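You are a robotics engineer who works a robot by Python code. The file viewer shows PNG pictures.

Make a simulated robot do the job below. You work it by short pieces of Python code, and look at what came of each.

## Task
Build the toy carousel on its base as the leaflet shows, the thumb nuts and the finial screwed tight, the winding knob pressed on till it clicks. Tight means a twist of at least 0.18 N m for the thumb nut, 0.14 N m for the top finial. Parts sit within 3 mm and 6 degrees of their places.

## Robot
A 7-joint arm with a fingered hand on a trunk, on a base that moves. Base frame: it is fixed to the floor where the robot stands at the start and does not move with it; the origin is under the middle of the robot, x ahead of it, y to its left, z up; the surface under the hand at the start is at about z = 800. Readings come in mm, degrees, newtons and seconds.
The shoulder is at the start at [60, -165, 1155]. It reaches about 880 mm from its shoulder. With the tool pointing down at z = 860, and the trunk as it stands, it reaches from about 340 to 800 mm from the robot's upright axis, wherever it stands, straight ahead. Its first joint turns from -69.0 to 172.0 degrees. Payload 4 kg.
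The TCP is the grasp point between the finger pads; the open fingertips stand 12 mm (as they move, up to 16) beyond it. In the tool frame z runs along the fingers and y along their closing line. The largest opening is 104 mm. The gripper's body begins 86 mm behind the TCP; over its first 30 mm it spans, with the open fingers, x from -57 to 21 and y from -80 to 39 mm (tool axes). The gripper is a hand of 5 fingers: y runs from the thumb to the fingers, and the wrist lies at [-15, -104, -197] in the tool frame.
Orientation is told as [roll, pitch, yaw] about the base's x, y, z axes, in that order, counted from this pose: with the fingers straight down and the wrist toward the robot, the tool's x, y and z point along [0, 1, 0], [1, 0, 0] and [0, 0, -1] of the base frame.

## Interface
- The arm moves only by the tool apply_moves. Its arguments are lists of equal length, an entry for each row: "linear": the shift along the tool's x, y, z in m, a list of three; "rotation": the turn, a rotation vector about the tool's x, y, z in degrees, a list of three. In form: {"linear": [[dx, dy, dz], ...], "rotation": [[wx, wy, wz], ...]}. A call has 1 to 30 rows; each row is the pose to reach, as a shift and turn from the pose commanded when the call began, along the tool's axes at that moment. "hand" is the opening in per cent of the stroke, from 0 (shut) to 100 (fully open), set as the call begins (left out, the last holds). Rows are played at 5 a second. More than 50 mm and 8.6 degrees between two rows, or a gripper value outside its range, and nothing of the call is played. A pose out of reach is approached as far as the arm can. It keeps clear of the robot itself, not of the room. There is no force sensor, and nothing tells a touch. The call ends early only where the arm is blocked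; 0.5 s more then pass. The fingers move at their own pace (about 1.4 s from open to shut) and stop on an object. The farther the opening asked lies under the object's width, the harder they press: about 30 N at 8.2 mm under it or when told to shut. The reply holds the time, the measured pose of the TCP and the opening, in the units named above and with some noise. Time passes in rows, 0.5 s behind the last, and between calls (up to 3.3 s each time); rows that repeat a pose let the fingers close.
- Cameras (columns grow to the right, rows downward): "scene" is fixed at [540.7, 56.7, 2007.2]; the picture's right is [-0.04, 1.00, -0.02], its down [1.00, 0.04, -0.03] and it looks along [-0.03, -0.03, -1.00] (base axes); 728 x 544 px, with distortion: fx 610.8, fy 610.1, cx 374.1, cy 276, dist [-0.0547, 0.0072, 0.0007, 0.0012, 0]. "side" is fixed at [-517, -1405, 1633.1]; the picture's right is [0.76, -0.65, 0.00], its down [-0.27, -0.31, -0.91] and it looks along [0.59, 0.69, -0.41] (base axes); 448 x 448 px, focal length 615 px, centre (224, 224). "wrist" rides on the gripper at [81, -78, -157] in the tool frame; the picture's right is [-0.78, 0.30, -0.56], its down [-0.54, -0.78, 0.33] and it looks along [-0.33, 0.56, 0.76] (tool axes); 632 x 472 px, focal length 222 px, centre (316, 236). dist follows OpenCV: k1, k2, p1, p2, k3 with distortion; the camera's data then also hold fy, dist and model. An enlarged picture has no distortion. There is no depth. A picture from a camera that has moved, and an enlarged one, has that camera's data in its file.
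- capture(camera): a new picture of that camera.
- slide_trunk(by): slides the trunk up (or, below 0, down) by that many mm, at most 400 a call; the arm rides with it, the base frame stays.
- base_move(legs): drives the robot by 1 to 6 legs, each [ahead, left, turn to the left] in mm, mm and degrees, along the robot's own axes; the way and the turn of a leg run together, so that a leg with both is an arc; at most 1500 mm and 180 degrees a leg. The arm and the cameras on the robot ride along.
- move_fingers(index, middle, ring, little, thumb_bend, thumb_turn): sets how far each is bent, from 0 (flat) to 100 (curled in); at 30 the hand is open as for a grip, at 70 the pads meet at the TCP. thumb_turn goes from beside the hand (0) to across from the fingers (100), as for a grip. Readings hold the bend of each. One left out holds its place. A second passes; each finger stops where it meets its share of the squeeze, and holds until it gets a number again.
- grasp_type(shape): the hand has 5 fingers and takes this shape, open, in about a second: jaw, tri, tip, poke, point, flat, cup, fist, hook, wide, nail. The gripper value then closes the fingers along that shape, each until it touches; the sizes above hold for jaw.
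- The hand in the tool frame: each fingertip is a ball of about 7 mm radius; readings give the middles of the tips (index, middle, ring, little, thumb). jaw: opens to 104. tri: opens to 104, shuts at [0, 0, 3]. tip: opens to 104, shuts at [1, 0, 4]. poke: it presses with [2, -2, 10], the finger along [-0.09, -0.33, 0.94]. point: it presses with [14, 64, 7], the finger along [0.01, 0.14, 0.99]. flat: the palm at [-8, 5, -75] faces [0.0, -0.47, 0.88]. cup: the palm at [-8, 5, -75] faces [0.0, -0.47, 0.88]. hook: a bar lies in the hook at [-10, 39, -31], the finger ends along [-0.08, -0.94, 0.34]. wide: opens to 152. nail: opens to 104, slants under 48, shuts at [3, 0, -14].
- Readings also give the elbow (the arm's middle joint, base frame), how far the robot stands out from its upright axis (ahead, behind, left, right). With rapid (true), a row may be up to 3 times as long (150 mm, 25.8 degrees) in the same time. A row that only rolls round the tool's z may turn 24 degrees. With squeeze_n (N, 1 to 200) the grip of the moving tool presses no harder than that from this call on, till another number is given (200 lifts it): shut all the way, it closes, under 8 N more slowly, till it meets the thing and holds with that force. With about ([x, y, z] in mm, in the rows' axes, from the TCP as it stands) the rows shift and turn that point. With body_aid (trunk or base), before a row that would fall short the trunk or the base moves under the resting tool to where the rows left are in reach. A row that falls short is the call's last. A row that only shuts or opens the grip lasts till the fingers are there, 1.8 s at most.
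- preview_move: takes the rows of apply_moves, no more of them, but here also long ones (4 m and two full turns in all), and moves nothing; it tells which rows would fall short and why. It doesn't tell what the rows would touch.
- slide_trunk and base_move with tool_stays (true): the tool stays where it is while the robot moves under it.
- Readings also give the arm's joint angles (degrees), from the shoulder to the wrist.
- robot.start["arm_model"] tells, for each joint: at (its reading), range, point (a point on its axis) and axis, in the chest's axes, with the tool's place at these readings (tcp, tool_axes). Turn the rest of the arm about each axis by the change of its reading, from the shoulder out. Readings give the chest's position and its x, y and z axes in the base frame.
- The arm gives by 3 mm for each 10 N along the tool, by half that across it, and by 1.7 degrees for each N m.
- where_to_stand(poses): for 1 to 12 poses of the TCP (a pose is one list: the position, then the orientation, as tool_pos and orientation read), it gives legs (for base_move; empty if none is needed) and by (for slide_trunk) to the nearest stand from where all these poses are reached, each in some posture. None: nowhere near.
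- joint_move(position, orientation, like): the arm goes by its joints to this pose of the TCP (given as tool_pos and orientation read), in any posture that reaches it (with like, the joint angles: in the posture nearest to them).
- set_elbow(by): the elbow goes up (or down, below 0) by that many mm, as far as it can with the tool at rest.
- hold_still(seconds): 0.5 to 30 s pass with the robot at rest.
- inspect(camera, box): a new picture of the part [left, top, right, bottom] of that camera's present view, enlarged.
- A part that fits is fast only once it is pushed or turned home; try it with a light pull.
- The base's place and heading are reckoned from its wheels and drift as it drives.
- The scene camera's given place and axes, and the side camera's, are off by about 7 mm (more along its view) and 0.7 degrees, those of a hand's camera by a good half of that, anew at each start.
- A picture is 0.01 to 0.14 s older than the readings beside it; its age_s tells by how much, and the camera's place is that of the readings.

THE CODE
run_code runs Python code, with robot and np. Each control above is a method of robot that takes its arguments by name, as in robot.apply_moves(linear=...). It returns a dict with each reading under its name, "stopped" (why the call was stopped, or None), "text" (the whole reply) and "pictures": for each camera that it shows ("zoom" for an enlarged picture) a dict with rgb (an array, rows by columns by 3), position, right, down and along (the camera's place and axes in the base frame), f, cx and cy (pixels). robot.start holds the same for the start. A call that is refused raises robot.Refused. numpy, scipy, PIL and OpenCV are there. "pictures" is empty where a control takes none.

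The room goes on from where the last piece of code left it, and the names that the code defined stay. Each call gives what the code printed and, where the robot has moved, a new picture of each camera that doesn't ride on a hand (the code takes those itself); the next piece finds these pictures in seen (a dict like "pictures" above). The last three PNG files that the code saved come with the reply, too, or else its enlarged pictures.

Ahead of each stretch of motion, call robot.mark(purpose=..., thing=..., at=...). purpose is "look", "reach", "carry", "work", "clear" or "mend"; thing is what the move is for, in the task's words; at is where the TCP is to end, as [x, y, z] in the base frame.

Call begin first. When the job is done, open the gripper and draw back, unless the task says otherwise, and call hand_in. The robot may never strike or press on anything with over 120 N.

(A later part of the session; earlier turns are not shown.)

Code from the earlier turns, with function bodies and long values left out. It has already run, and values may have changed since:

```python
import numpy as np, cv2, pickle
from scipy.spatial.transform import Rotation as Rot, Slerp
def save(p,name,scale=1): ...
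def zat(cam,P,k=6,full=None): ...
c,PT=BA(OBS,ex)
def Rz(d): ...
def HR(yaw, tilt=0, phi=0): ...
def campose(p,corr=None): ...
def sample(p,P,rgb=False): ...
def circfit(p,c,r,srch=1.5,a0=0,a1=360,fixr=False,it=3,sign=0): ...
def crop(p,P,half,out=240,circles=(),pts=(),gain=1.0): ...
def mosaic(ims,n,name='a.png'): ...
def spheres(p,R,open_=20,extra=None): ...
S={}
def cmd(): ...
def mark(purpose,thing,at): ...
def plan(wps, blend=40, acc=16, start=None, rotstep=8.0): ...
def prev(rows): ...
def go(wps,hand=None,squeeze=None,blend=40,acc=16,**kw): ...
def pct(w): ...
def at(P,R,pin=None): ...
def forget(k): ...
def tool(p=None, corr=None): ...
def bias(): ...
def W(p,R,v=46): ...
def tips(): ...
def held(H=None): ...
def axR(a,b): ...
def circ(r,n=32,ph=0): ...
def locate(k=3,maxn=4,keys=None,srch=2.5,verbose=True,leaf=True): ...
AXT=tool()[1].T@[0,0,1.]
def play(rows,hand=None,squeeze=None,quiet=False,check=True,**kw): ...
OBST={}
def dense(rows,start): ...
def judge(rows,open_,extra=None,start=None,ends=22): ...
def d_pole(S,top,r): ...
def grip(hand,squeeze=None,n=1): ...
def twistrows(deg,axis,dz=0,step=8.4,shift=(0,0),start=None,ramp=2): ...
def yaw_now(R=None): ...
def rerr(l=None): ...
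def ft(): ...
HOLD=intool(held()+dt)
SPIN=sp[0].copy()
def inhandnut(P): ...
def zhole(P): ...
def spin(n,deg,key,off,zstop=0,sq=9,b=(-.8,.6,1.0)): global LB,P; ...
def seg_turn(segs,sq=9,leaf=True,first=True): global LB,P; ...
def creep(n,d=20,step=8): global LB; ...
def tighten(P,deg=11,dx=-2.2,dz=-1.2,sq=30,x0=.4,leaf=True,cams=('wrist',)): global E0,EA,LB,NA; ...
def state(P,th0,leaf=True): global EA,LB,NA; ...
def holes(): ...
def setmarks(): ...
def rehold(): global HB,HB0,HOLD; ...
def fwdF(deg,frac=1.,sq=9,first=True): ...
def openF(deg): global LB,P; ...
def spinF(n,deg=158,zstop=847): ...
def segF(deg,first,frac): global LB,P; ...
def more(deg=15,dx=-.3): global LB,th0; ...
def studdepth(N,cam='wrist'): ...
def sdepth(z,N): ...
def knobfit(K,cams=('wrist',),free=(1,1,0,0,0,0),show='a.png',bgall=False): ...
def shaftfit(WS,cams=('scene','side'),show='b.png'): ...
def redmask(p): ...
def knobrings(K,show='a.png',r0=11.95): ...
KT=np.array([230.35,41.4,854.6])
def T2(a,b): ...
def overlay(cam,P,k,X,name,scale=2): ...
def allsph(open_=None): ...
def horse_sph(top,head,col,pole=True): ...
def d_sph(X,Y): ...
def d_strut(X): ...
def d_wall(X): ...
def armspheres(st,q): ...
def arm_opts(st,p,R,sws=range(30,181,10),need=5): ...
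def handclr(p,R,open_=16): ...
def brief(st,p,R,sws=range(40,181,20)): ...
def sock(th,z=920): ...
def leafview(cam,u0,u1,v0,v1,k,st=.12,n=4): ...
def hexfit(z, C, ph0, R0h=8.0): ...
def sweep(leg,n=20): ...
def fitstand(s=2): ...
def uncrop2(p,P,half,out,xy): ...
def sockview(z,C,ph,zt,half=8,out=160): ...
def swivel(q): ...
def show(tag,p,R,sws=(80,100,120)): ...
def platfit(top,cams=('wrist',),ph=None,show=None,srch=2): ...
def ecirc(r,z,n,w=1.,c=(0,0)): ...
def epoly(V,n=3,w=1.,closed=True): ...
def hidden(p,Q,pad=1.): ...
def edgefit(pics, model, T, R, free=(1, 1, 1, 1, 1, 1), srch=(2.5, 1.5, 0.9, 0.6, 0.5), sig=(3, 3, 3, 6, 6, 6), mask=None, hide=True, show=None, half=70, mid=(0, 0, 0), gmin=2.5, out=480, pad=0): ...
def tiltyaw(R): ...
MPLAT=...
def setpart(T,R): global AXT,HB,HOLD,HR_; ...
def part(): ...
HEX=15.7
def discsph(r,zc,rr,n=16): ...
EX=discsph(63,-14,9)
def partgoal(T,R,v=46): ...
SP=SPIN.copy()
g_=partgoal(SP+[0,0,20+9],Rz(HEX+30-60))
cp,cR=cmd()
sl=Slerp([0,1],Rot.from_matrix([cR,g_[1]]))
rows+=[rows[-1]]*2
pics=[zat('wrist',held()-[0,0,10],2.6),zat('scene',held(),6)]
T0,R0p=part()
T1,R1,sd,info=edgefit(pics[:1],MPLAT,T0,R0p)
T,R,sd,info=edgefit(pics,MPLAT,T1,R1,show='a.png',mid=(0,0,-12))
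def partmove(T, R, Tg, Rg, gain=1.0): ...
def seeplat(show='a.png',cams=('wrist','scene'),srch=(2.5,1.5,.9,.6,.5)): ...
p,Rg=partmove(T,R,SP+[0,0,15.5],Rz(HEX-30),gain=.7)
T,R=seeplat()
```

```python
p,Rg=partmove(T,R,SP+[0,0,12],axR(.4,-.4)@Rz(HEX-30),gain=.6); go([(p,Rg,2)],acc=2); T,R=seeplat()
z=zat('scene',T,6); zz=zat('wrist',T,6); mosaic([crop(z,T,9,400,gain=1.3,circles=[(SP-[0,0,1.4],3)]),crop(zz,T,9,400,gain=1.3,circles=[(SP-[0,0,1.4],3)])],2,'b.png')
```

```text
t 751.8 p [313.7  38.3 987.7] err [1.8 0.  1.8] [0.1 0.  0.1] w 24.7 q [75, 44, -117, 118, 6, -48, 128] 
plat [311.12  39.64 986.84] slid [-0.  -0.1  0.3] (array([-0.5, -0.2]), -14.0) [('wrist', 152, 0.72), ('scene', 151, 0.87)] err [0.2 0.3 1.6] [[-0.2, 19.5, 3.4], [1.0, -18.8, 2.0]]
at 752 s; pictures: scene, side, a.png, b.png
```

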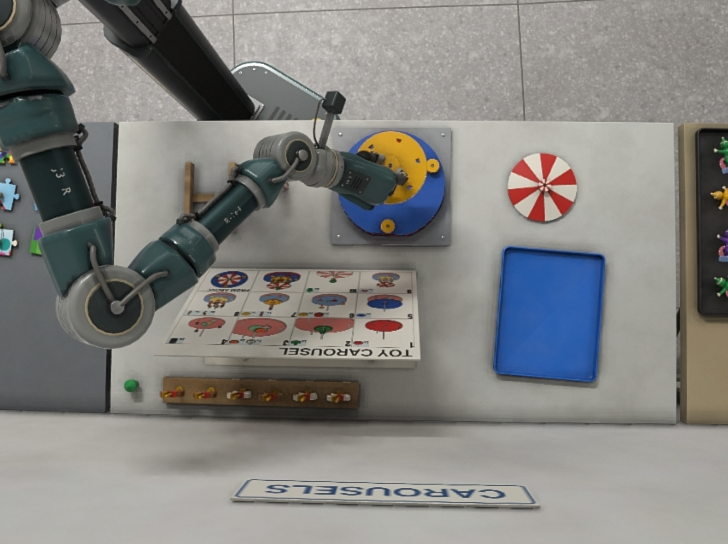

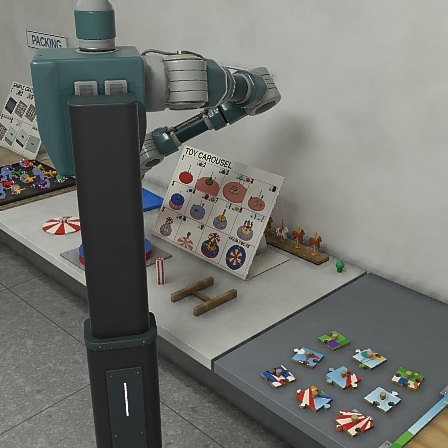

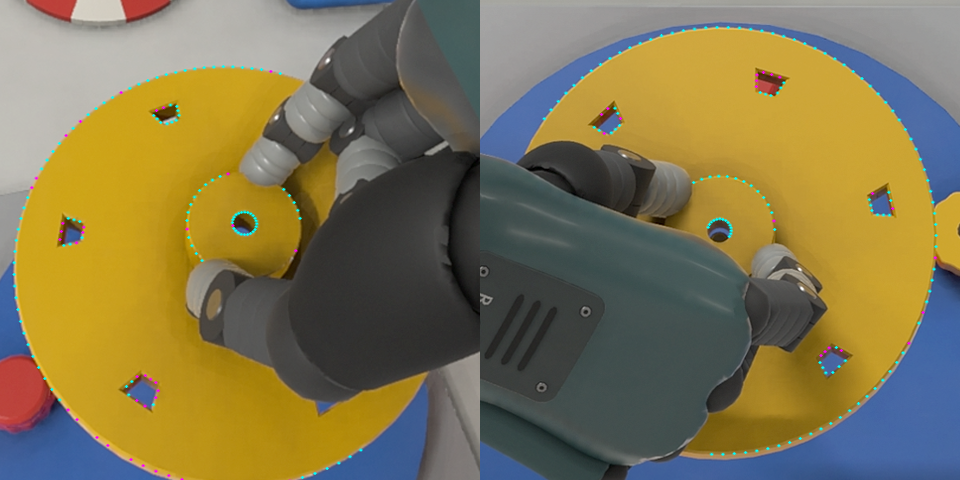

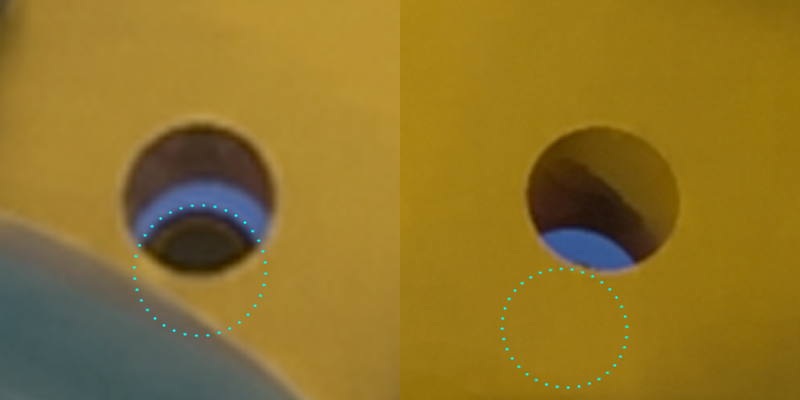

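```python
cp,cR=cmd(); p=cp+[0.1,0,-20]; mark('carry','platform',p); go([(p,cR,4)],acc=3); T,R=seeplat()
```

```text
t 753.4 p [311.9  38.7 965.2] err [-0.1  0.4 -0.7] [-0.1 -0.   0. ] w 23.6 q [71, 43, -117, 115, 3, -47, 129] 
plat [311.19  39.01 964.8 ] slid [ 0.2 -0.  -0.8] (array([-0.1, -0.7]), -12.3) [('wrist', 143, 0.76), ('scene', 148, 0.83)] err [ 0.1 -0.2  0.2] [[0.2, 18.6, 3.3], [1.1, -18.1, 2.9]]
at 753 s; pictures: scene, side, a.png
```

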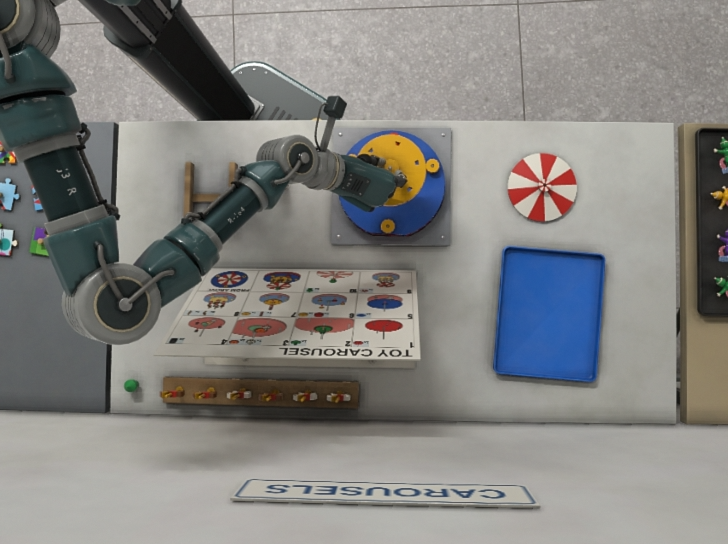

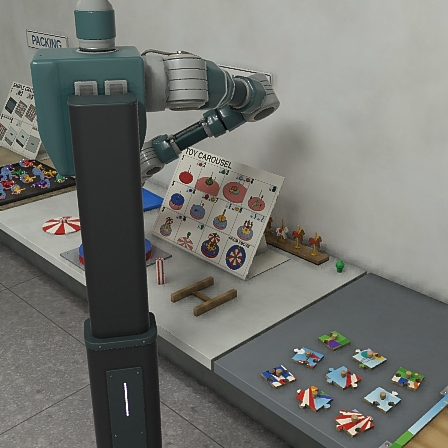

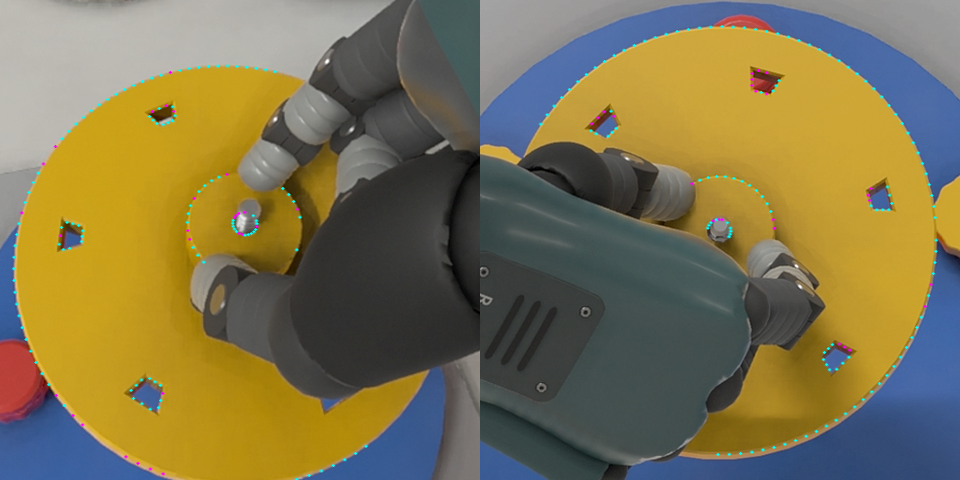

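```python
print('tips',(tips()[[0,4]]-T).round(1).tolist()); p,Rg=partmove(T,R,np.r_[SP[:2],874.],Rz(HEX-30),gain=.5)
X=spheres(p-[0,0,11],Rg,24); print('spindle clearance',d_pole(X,SP,3).round(1))
mark('carry','platform',p); go([(p,Rg,14)],acc=6); T,R=seeplat(); print('tips',(tips()[[0,4]]-T).round(1).tolist())
```

```text
tips [[9.2, 15.9, -1.2], [-10.6, -15.0, -1.2]]
spindle clearance 7.8
t 755.5 p [311.9  39.7 875.8] err [-0.1  1.1  0.7] [ 0.1  0.2 -0.1] w 23.6 q [60, 38, -115, 102, -7, -43, 135] 
plat [310.77  39.91 875.68] slid [0.4 0.3 0. ] (array([-0.3, -0. ]), -14.4) [('wrist', 140, 0.74), ('scene', 147, 0.71)] err [-0.8  0.4  1.6] [[0.2, 18.6, 3.3], [0.1, -17.5, 3.4]]
tips [[9.3, 15.5, -1.6], [-10.7, -14.6, -2.1]]
at 756 s; pictures: scene, side, a.png
```

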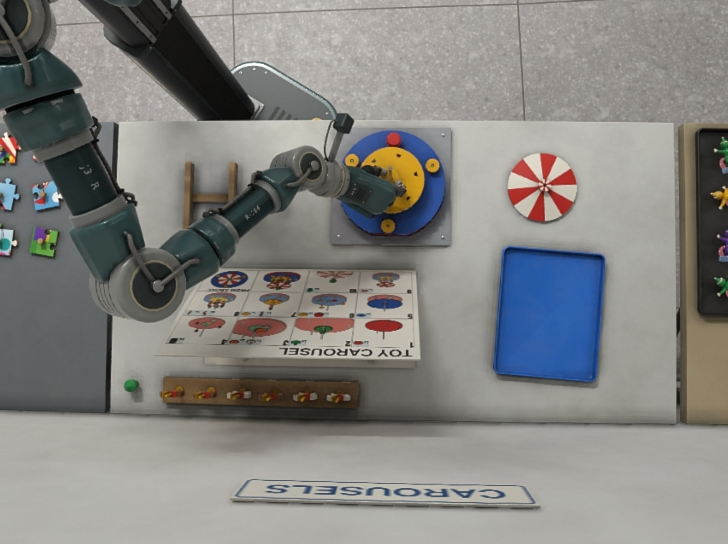

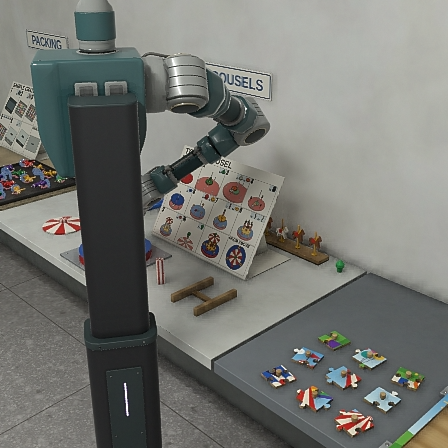

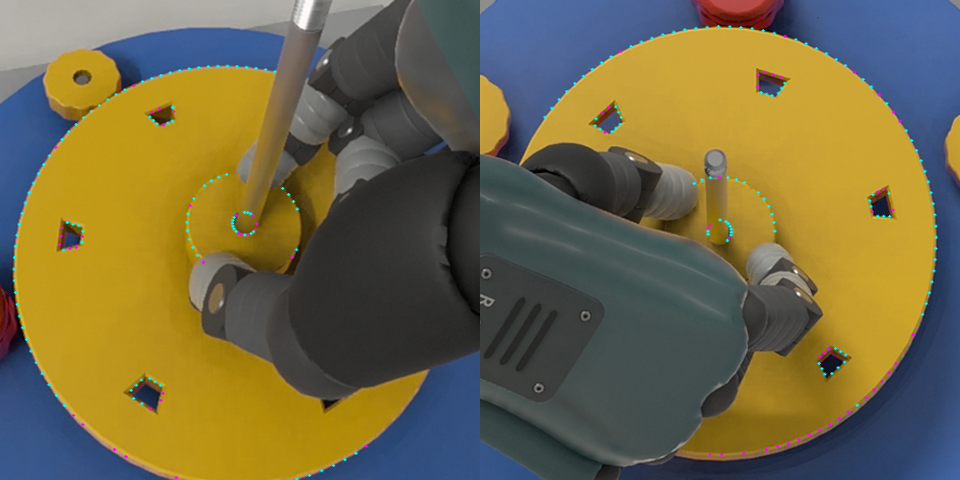

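```python
cp,cR=cmd(); p=cp+[.2,-.2,-9.5]; mark('carry','platform',p); go([(p,cR,3)],acc=3); T,R=seeplat(); print('tips',(tips()[[0,4]]-T).round(1).tolist())
if T[2]<868.5:
    p=p+[0,0,-(T[2]-861.5)]; mark('carry','platform',p); go([(p,cR,3)],acc=3); T,R=seeplat(); print('tips',(tips()[[0,4]]-T).round(1).tolist())
```

```text
t 756.6 p [311.8  38.8 867. ] err [-0.4  0.4  1.4] [-0.   0.3 -0. ] w 23.1 q [59, 37, -116, 100, -9, -43, 137] 
plat [311.13  39.92 865.5 ] slid [-0.1  0.2 -0. ] (array([0.4, 0. ]), -14.3) [('wrist', 148, 0.74), ('scene', 149, 0.74)] err [-0.6  0.2  1.3] [[0.2, 18.6, 3.3], [0.1, -17.5, 3.4]]
tips [[9.3, 15.1, -1.3], [-10.6, -15.0, -1.7]]
t 757.2 p [311.6  39.8 864.6] err [-0.6  1.4  3. ] [0.2 0.2 0.1] w 23.4 q [58, 37, -116, 99, -10, -42, 137] 
plat [310.96  40.12 864.86] slid [-0.   0.1  0.7] (array([-0.2,  0.2]), -14.8) [('wrist', 147, 0.73), ('scene', 151, 0.79)] err [-0.7  0.5  3.5] [[0.2, 18.6, 3.3], [0.1, -17.5, 3.4]]
tips [[9.4, 15.2, -2.4], [-10.5, -14.9, -2.9]]
at 757 s; pictures: scene, side, a.png
```

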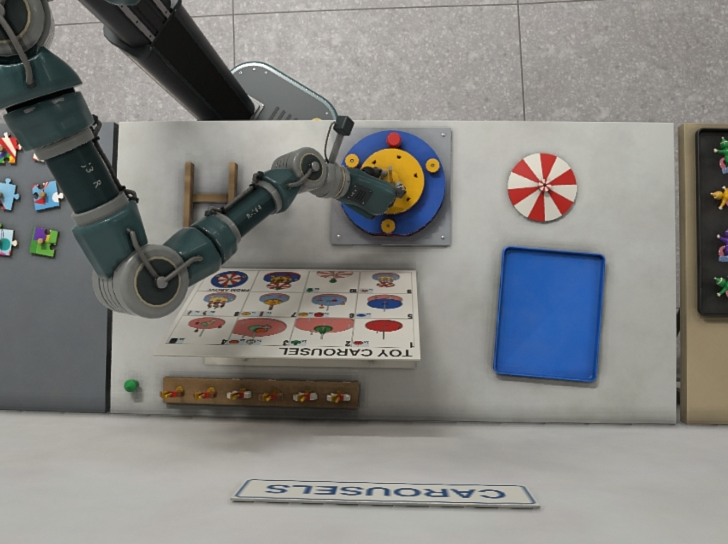

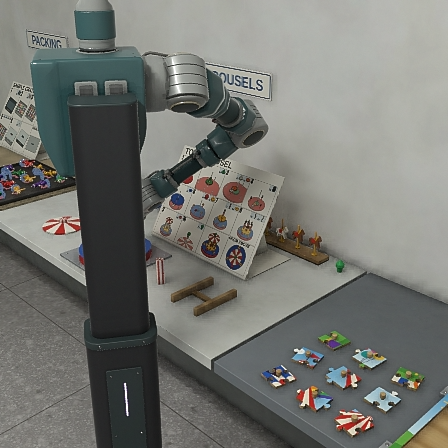

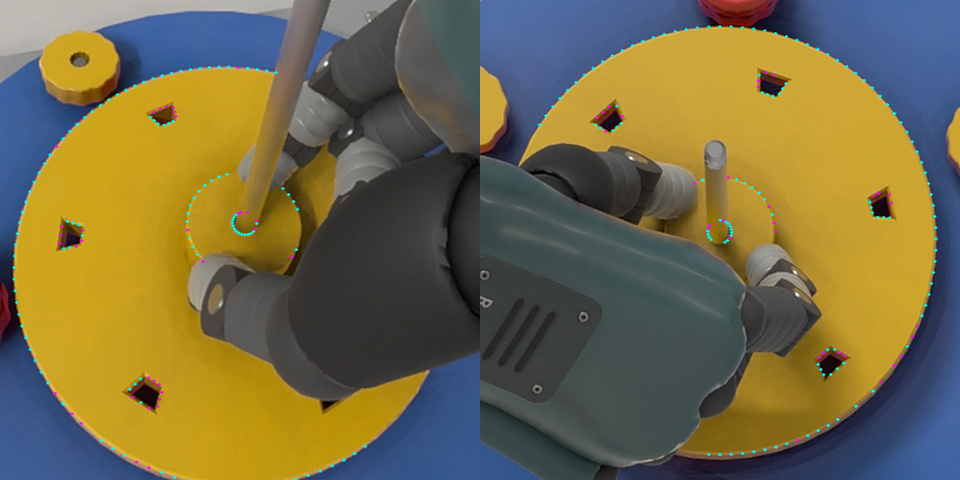

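```python
def knobphase():
    z=zat('scene',KT,6); a=np.radians(np.arange(0,360,1.)); s=np.linspace(12.5,16,50); Q=KT-[0,0,15.3]+s[None,:,None]*np.stack([np.cos(a),np.sin(a),0*a],1)[:,None,:]; im=sample(z,Q,True).astype(float); red=np.clip((im[...,0]-im[...,2]+20)/50,0,1).sum(1)*.071+12.5
    m=(np.degrees(a)<75)|(np.degrees(a)>285); A=np.c_[np.ones(360),np.cos(a),np.sin(a),np.cos(12*a),np.sin(12*a)][m]; x=np.linalg.lstsq(A,red[m],rcond=None)[0]; return round(np.degrees(np.arctan2(x[4],x[3]))/12%30,1),round(np.hypot(x[3],x[4]),2),crop(z,KT-[0,0,8],20,300,gain=1.3)
k0=knobphase(); cp,cR=cmd(); e=tool()[0]-cp; ax=np.r_[T[:2]-e[:2],0]
rows=twistrows(-18,ax,dz=1.8,step=5); print(len(rows),prev(rows)); mark('work','platform',rows[-1][0]); play(rows); T,R=seeplat(); k1=knobphase(); print(k0[:2],k1[:2]); mosaic([k0[2],k1[2]],2,'b.png')
```

```text
6 every row is in reach
t 758.6 p [311.3  39.5 864.4] err [-0.5  1.2  1. ] [ 0.1 -0.  -0.1] w 22.8 q [53, 34, -111, 101, -6, -62, 144] 
plat [311.16  39.58 864.69] slid [ 0.  -0.3  0.5] (array([-0.2, -0.4]), -35.2) [('wrist', 117, 0.57), ('scene', 123, 0.74)] err [-0.6  0.2  1.7] [[0.6, 17.4, 3.0], [-0.3, -14.3, 1.7]]
(np.float64(13.4), np.float64(0.29)) (np.float64(14.7), np.float64(0.3))
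at 759 s; pictures: scene, side, a.png, b.png
```

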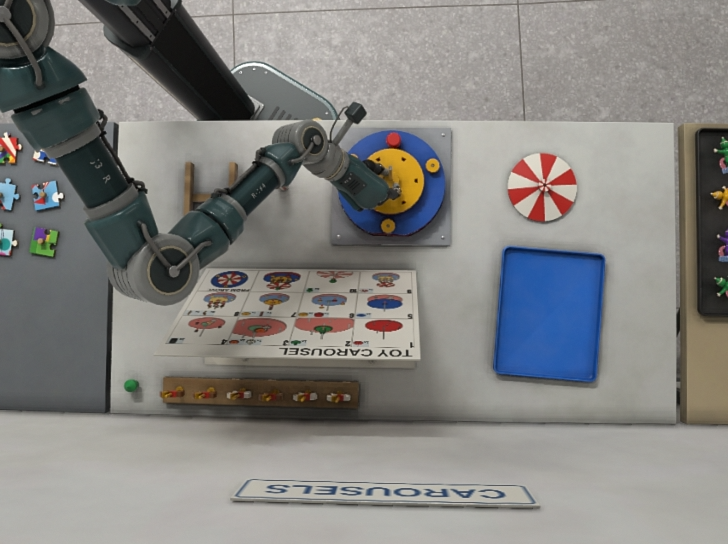

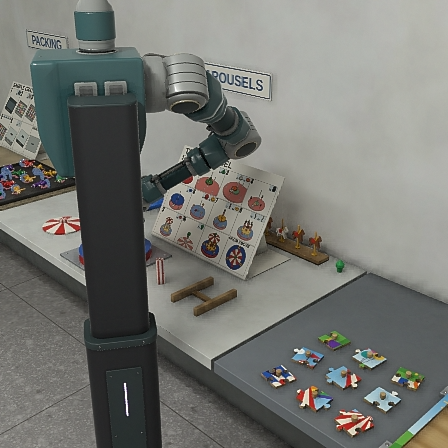

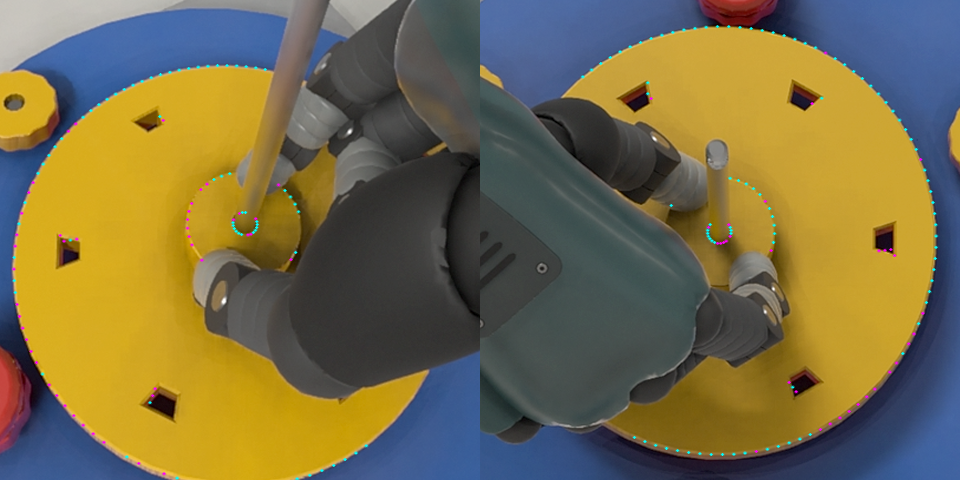

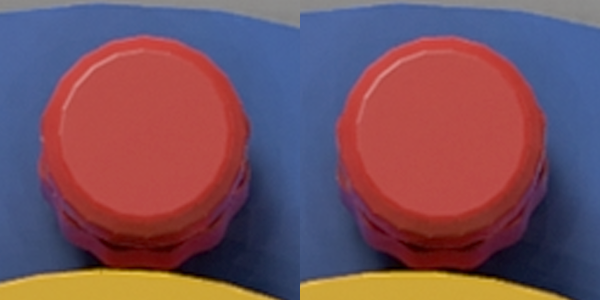

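```python
COL=PT['col'].copy(); OBST['plat']=(np.r_[SP[:2],852.7],63); OBST['phub']=(np.r_[SP[:2],864.7],16); OBST['spin']=(SP,3); OBST.pop('col',None)
mark('clear','platform',cmd()[0]); grip(pct(42)); locate(verbose=False); print(np.array(S['r']['fingertips'])[[0,4]].tolist())
cp,cR=cmd(); x0=Rz(yaw_now())@[0,1,0]; R=HR(52,28); S['bias']=(np.array([-.3,0,1.3]),np.eye(3)); g_=W(at(COL+[0,0,16],R),R)
rows=plan([(cp+[0,0,18]-x0*8,cR,14),(cp+[0,0,45]-x0*50,cR,35),(g_[0]+[8,25,35],R,46),(g_[0],R,14)],blend=[9,30,22],acc=14); rows+=[rows[-1]]
OBST['col']=(COL,11); D=dense(rows,cmd()); print(len(rows),judge(rows,42),[round(d_pole(spheres(p,R_,42),SP,3)) for p,R_ in D[:8]],prev(rows))
```

```text
t 760.1 p [311.7  39.1 863.8] err [-0.1  0.8  0.4] [ 0.1  0.1 -0.1] w 46.2 q [53, 34, -111, 101, -6, -62, 144] 
[[-0.2, 27.0, 3.0], [0.3, -33.0, 2.2]]
12 ((14.5, 'phub'), 324, 442, np.float64(258.46685702777694)) [14, 18, 19, 24, 32, 37, 44, 52] every row is in reach
at 760 s; pictures: scene, side, 4256_zoom.png, 4257_zoom.png, 4258_zoom.png
```

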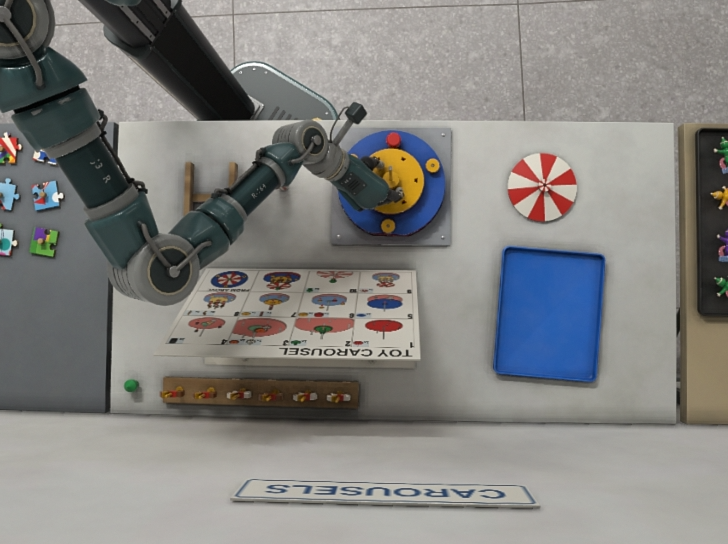

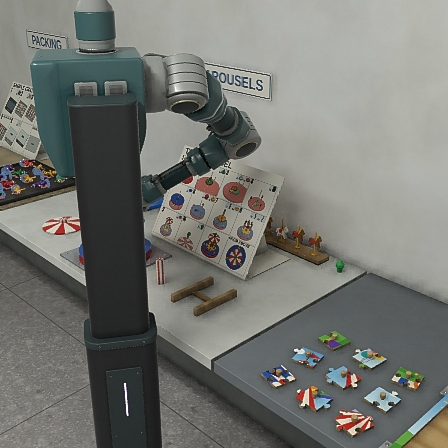

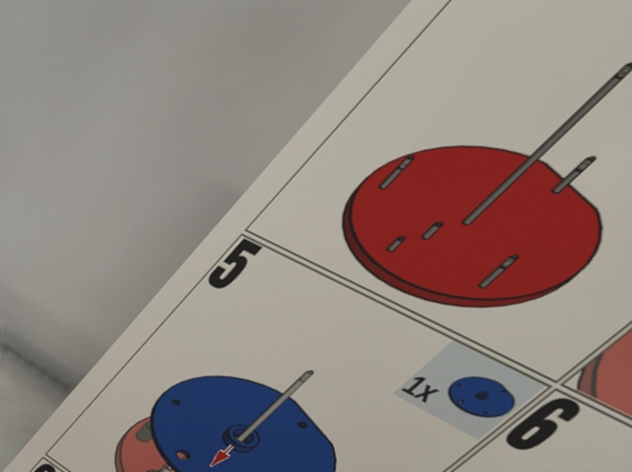

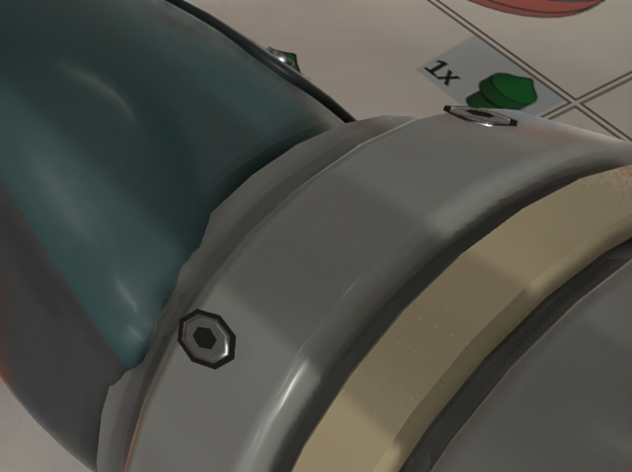

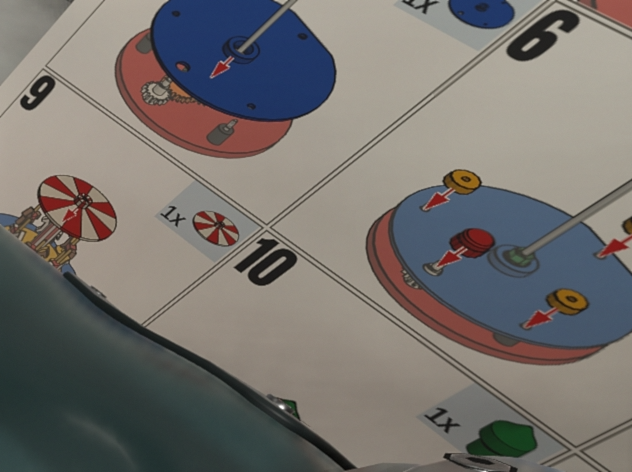

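```python
THING='column'; mark('reach',THING,g_[0]); play(rows); locate(); print(S['r']['elbow'],np.array(S['r']['fingertips'])[[0,4]].tolist())
z=zat('wrist',COL,5); c,rr,q=circfit(z,COL,3.4,2,fixr=True,it=4); print(c-COL,q,'tips',(tips()[[0,4]]-c).round(1).tolist())
PTOP=np.r_[SP[:2],864.7]; pics=[zat('wrist',PTOP,4),zat('scene',PTOP,6)]
T,R,sd,info=edgefit(pics,MPLAT,PTOP,Rz(-26.5),show='a.png',mid=(0,0,-12)); print(T.round(2),tiltyaw(R),sd,info); save(S['w'],'b.png',1.5)
mosaic([crop(zat(c_,COL-[0,0,35],4 if c_=='wrist' else 6),COL-[0,0,30],50,480,gain=1.3,circles=[(COL,11),(COL-[0,0,69.5],11)]) for c_ in('wrist','side','scene')],3,'c.png')
```

```text
t 762.8 p [ 320.6 -177.8  889.9] err [-0.7  0.1 -0.9] [ 0.1  0.  -0.2] w 42.5 q [42, 64, -119, 125, -38, -53, 146] 
loc n 127 1 rms 0.13 sd [0.2 0.1 0.2] true-cmd [-0.9 -0.4 -0.7] [-0.1 -0.1 -0.1] true-cam [ 0.1 -0.3 -0.9] true-read [-0.2 -0.5  0.2]
[555.7, -433.9, 1252.4] [[0.0, 27.7, 3.7], [-0.5, -29.2, 3.5]]
[-0.01 -0.02  0.  ] 0.9888888888888889 tips [[16.7, 21.8, 13.7], [-18.0, -23.2, 13.7]]
[311.    39.36 864.6 ] (array([-0.1, -0.1]), -26.1) [0.03 0.03 0.04 0.04 0.05 0.07] [('wrist', 242, 0.74), ('scene', 237, 0.7)]
at 763 s; pictures: scene, side, a.png, b.png, c.png
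```

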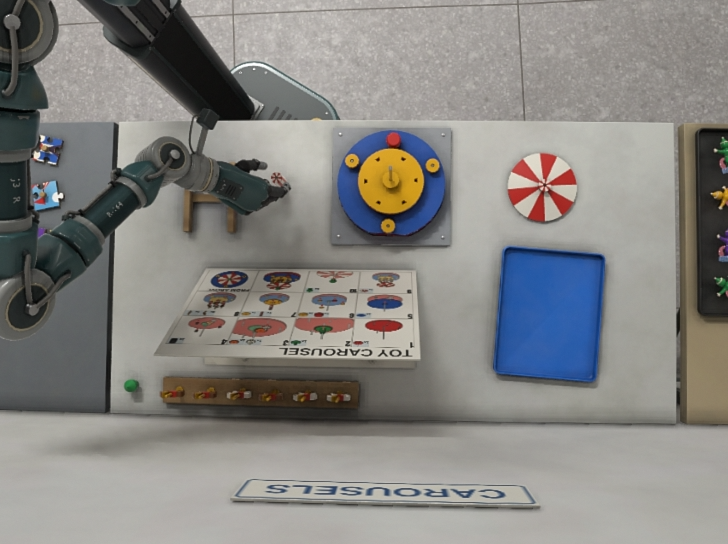

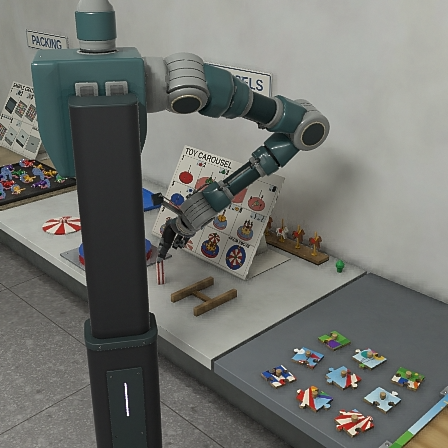

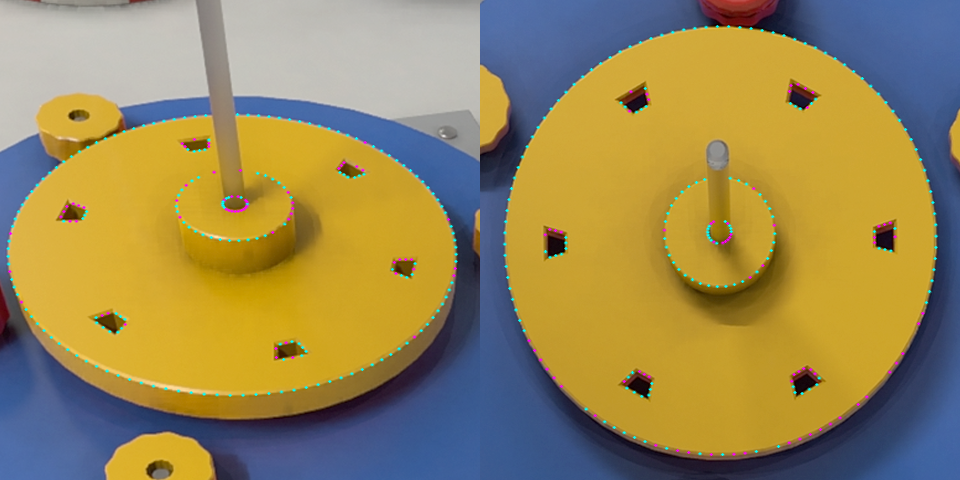

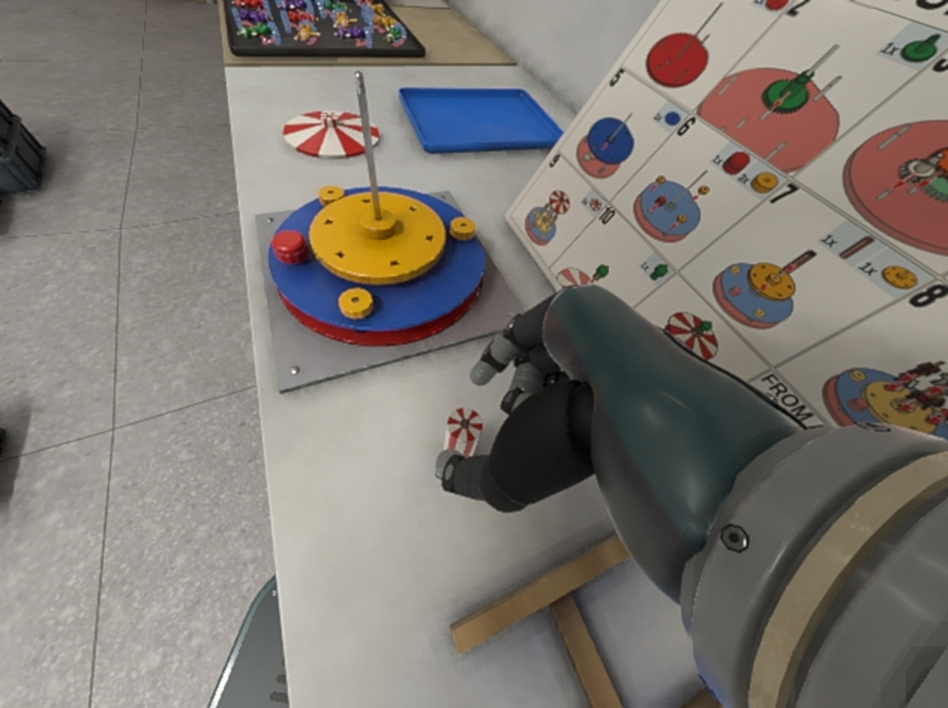

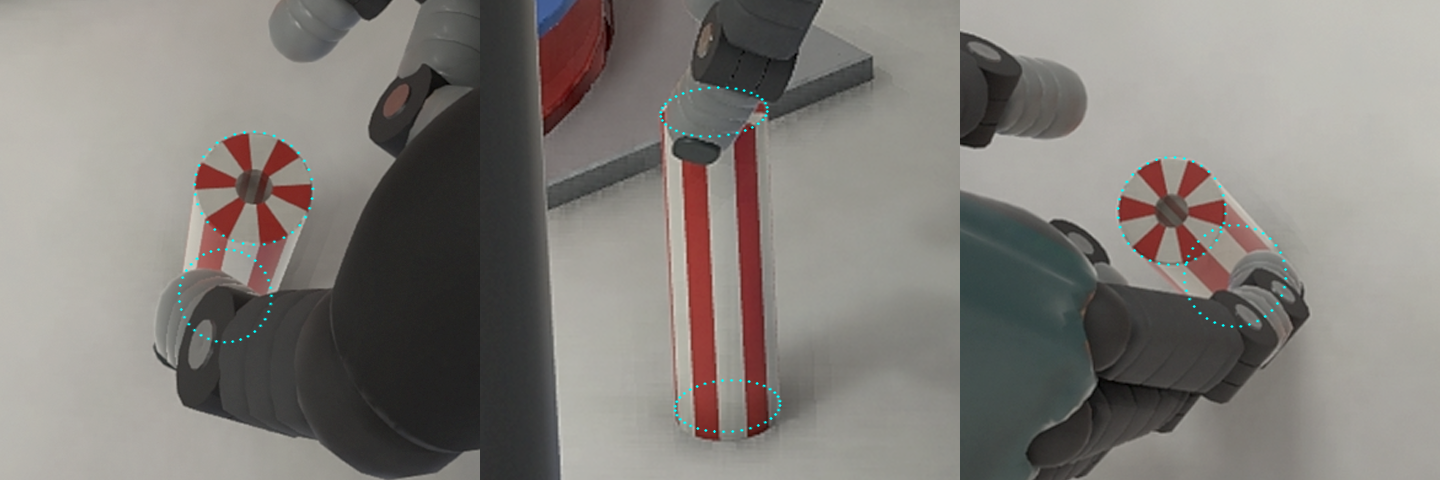

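```python
PLY=-26.1; PTOP=np.array([311.0,39.4,864.6])
def colmodel(L,r=10.9):
    def m(p,T,R):
        t=R.T@(campose(p)[0]-T); az=np.arctan2(t[1],t[0]); o=[ecirc(3.4,0,24),ecirc(r,0,48)]
        b=ecirc(r,-L,72); o.append(b[np.cos(np.arctan2(b[:,1],b[:,0])-az)>.12])
        for k in range(12):
            a=np.radians(30*k); u=np.array([np.cos(a),np.sin(a),0]); o.append(epoly([u*3.5,u*r],3,1,False))
            if np.cos(a-az)>.35: o.append(np.array([[*(u*r+[0,0,z]),0,0,1,1] for z in np.linspace(-3,-L+3,16)]))
        return np.vstack(o)
    return m
pics=[zat(c_,COL-[0,0,35],4 if c_=='wrist' else 6) for c_ in('wrist','side','scene')]
a=np.radians(np.arange(0,360,1.)); v=sample(pics[0],(COL+7.5*np.stack([np.cos(a),np.sin(a),0*a],1))[None],True)[0].astype(float); red=v[:,0]-v[:,1]; ph=np.degrees(np.angle((red*np.exp(6j*a)).sum()))/6-15; print('red starts at',ph)
for L in(69,70,71,72,73):
    T,R,sd,info=edgefit(pics,colmodel(L),COL,Rz(ph),show='a.png' if L==72 else None,mid=(0,0,-30),half=48,srch=(1.5,1,.7,.5)); print(L,T.round(2),tiltyaw(R),info)
z=pics[1]; t,_=campose(z); az=np.degrees(np.arctan2(*(t-COL)[1::-1]))
for zb in(801,802,803.5): print(zb,[np.round(x,2) for x in circfit(z,np.r_[COL[:2],zb],10.9,2,a0=az-70,a1=az+70,fixr=True,it=4)])
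```

```text
red starts at -44.45663294994816
69 [ 319.37 -177.27  872.97] (array([0.3, 0.4]), -44.5) [('wrist', 123, 0.93), ('side', 107, 0.83), ('scene', 116, 0.94)]
70 [ 319.38 -177.25  872.98] (array([0.7, 1.1]), -44.4) [('wrist', 121, 0.94), ('side', 104, 0.84), ('scene', 116, 0.96)]
71 [ 319.37 -177.27  872.95] (array([0.7, 0.9]), -44.4) [('wrist', 121, 0.94), ('side', 108, 0.89), ('scene', 116, 0.93)]
72 [ 319.36 -177.28  872.96] (array([-0.3, -0.4]), -44.6) [('wrist', 121, 0.93), ('side', 108, 0.87), ('scene', 115, 0.95)]
73 [ 319.36 -177.29  872.99] (array([-1.2, -1.6]), -44.6) [('wrist', 121, 0.91), ('side', 112, 0.88), ('scene', 112, 0.9)]
801 [array([ 319.64, -176.78,  801.  ]), np.float64(10.9), np.float64(0.62)]
802 [array([ 318.65, -178.26,  802.  ]), np.float64(10.9), np.float64(0.65)]
803.5 [array([ 319.47, -176.91,  803.5 ]), np.float64(10.9), np.float64(0.39)]
at 763 s; pictures: a.png
```

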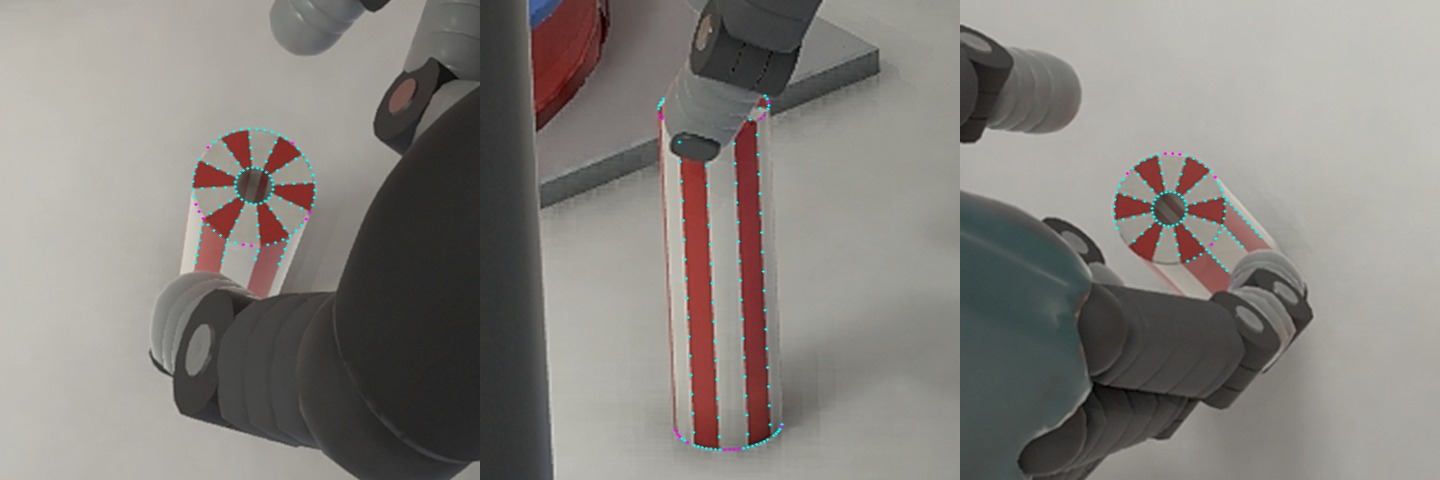

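```python
MCOL=colmodel(71.8); CPH=-44.5; R=HR(56,12); S['bias']=(np.array([-.6,-.2,.3]),np.eye(3)); g_=W(at(COL-[0,0,9],R),R,8); OBST.pop('col',None)
mark('reach',THING,g_[0]); go([g_],acc=5,hand=pct(33)); locate()
c=circfit(zat('wrist',COL,5),COL,3.4,2,fixr=True,it=4)[0]; d=tips()[[0,4]].mean(0)-c; dl=Rz(-56)@d; print((c-COL).round(1),'mid tips along y, x0, z',dl.round(1))
if abs(dl[1])<1.6 and abs(dl[0])<3:
    forget('col'); grip(0,8); locate(); pics=[zat(c_,COL-[0,0,35],4 if c_=='wrist' else 6) for c_ in('wrist','side','scene')]
    T,R,sd,info=edgefit(pics,MCOL,COL,Rz(CPH),show='a.png',mid=(0,0,-30),half=48,sig=(3,3,.3,6,6,6)); print(T.round(2),tiltyaw(R),info,np.array(S['r']['fingertips'])[[0,4]].tolist())
    T1,R1,sd,info=edgefit(pics[:1],MCOL,T,R,sig=(3,3,.2,6,6,6)); print(T1.round(2),tiltyaw(R1),sd,info); setpart(T1,R1); print(HOLD)
```

```text
t 764.4 p [ 319.3 -177.6  867.2] err [-1.5 -0.7  0.1] [-0.2 -0.  -0. ] w 32.2 q [46, 56, -121, 125, -22, -66, 127] 
loc n 117 1 rms 0.13 sd [0.1 0.1 0.3] true-cmd [-1.3 -0.7  1.2] [-0.2  0.  -0. ] true-cam [0.5 0.2 0.5] true-read [ 0.2 -0.1  1.1]
[-0. -0.  0.] mid tips along y, x0, z [-1.   0.2 -8.2]
t 765.9 p [ 319.2 -177.6  867.2] err [-1.6 -0.7  0.1] [-0.1  0.  -0. ] w 15.0 q [46, 56, -121, 125, -22, -66, 127] 
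loc n 117 0 rms 0.13 sd [0.2 0.3 0.3] true-cmd [-1.5 -0.7  1.3] [-0.2  0.  -0. ] true-cam [0.5 0.1 0.5] true-read [ 0.2 -0.1  1.2]
[ 318.27 -178.29  873.21] (array([ 0.4, -0.5]), -41.7) [('wrist', 178, 0.88), ('side', 115, 0.91), ('scene', 0, 0)] [[1.8, 14.0, 4.3], [0.3, -15.5, 3.2]]
[ 318.61 -178.1   872.44] (array([ 0.5, -0.5]), -41.6) [0.27 0.15 0.58 0.07 0.1  0.21] [('wrist', 178, 0.89)]
[ 1.23 -0.76 -3.94]
at 766 s; pictures: scene, side, a.png
```

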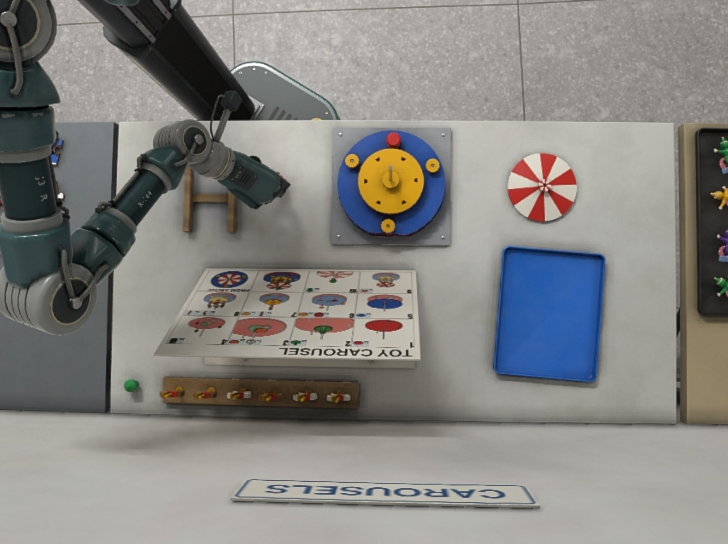

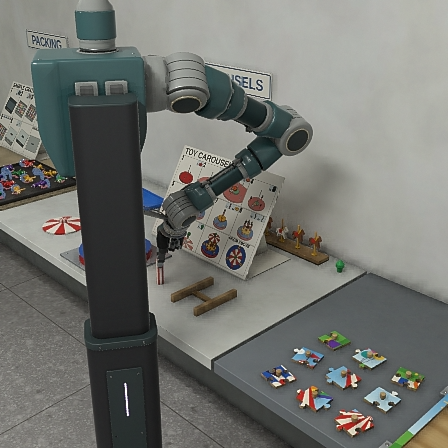

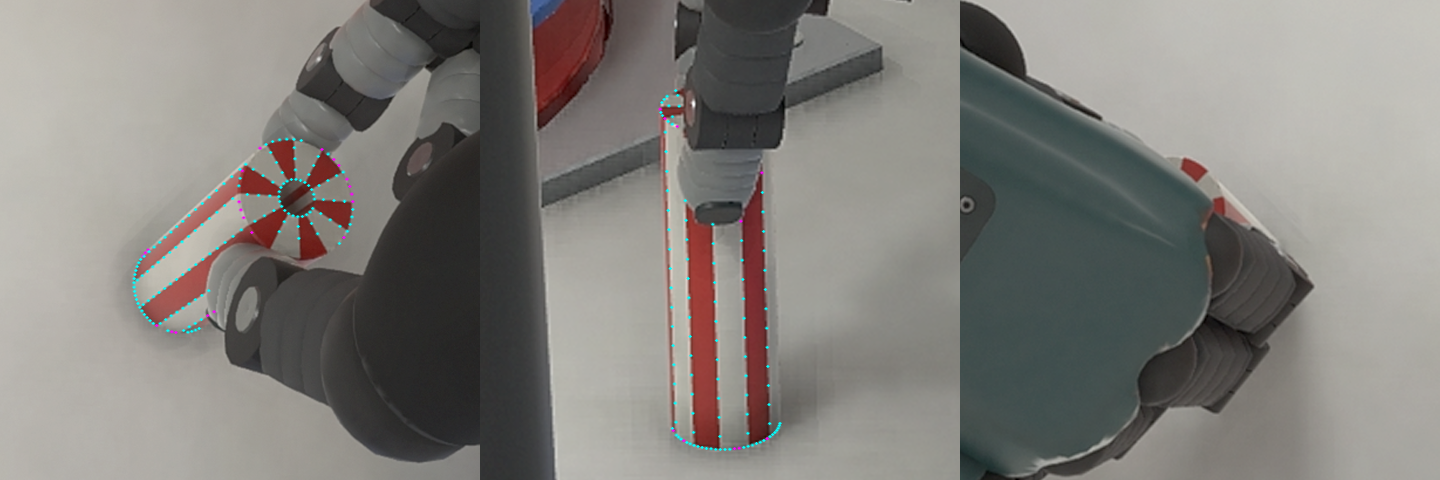

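```python
setpart(T,R); HB=HOLD-AXT*71.8
EX=np.array([[*(HOLD-AXT*x),11] for x in(10,25,40,52,62)])
S['bias']=(np.array([.6,.2,.8]),bias()[1]); g_=partgoal(SP+[0,0,71.8+6],Rz(tiltyaw(R)[1]+4))
cp,cR=cmd(); rows=plan([(cp+[0,4,40],cR,25),([322,-50,1020],g_[1],46),(g_[0]+[2,-16,22],g_[1],36),(g_[0],g_[1],10)],blend=[22,70,14],acc=12); rows+=[rows[-1]]*2
print(len(rows),judge(rows,15,EX),prev(rows)); mark('carry',THING,g_[0]); play(rows)
def seecol(show='a.png',L=71.8):
    locate(verbose=False); T0,R0p=part(); pics=[zat('wrist',T0-[0,0,30],4)]
    T,R,sd,info=edgefit(pics,MCOL,T0,R0p,free=(1,1,0,1,1,1),show=None,mid=(0,0,-35),half=48,srch=(3,2,1.3,.9,.6,.5)); B=T-R[:,2]*L; setpart(T,R)
    print('col top',T.round(2),'slid',(T-T0).round(1),'bottom-spin',(B-SP).round(2),tiltyaw(R),info,'err',rerr()[0],np.array(S['r']['fingertips'])[[0,4]].tolist())
    z=zat('wrist',B,6); mosaic([crop(pics[0],T-[0,0,40],48,480,gain=1.3,circles=[(T,10.9),(B,10.9)]),crop(z,B,20,480,gain=1.3,circles=[(B,10.9),(SP-[0,0,1.4],3)]),crop(zat('scene',B,6),B,40,480,gain=1.3,circles=[(B,10.9),(T,10.9)])],3,show); return T,R,B
T,R,B=seecol()
```

```text
15 ((24.8, 'spin'), 286, 350, np.float64(315.25901446537966)) every row is in reach
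t 769.1 p [ 311.8   39.4 1046.4] err [ 0.2 -0.5  0.6] [-0.   0.2  0. ] w 14.7 q [77, 41, -104, 124, 30, -70, 103] 
col top [ 310.38   38.52 1051.35] slid [-0.1  0.2  0. ] bottom-spin [-1.32 -1.54  5.86] (array([0.4, 0.4]), -37.9) [('wrist', 180, 0.89)] err [-0.1 -1.   0.7] [[1.8, 14.0, 4.3], [0.3, -15.5, 3.2]]
at 769 s; pictures: scene, side, a.png
```

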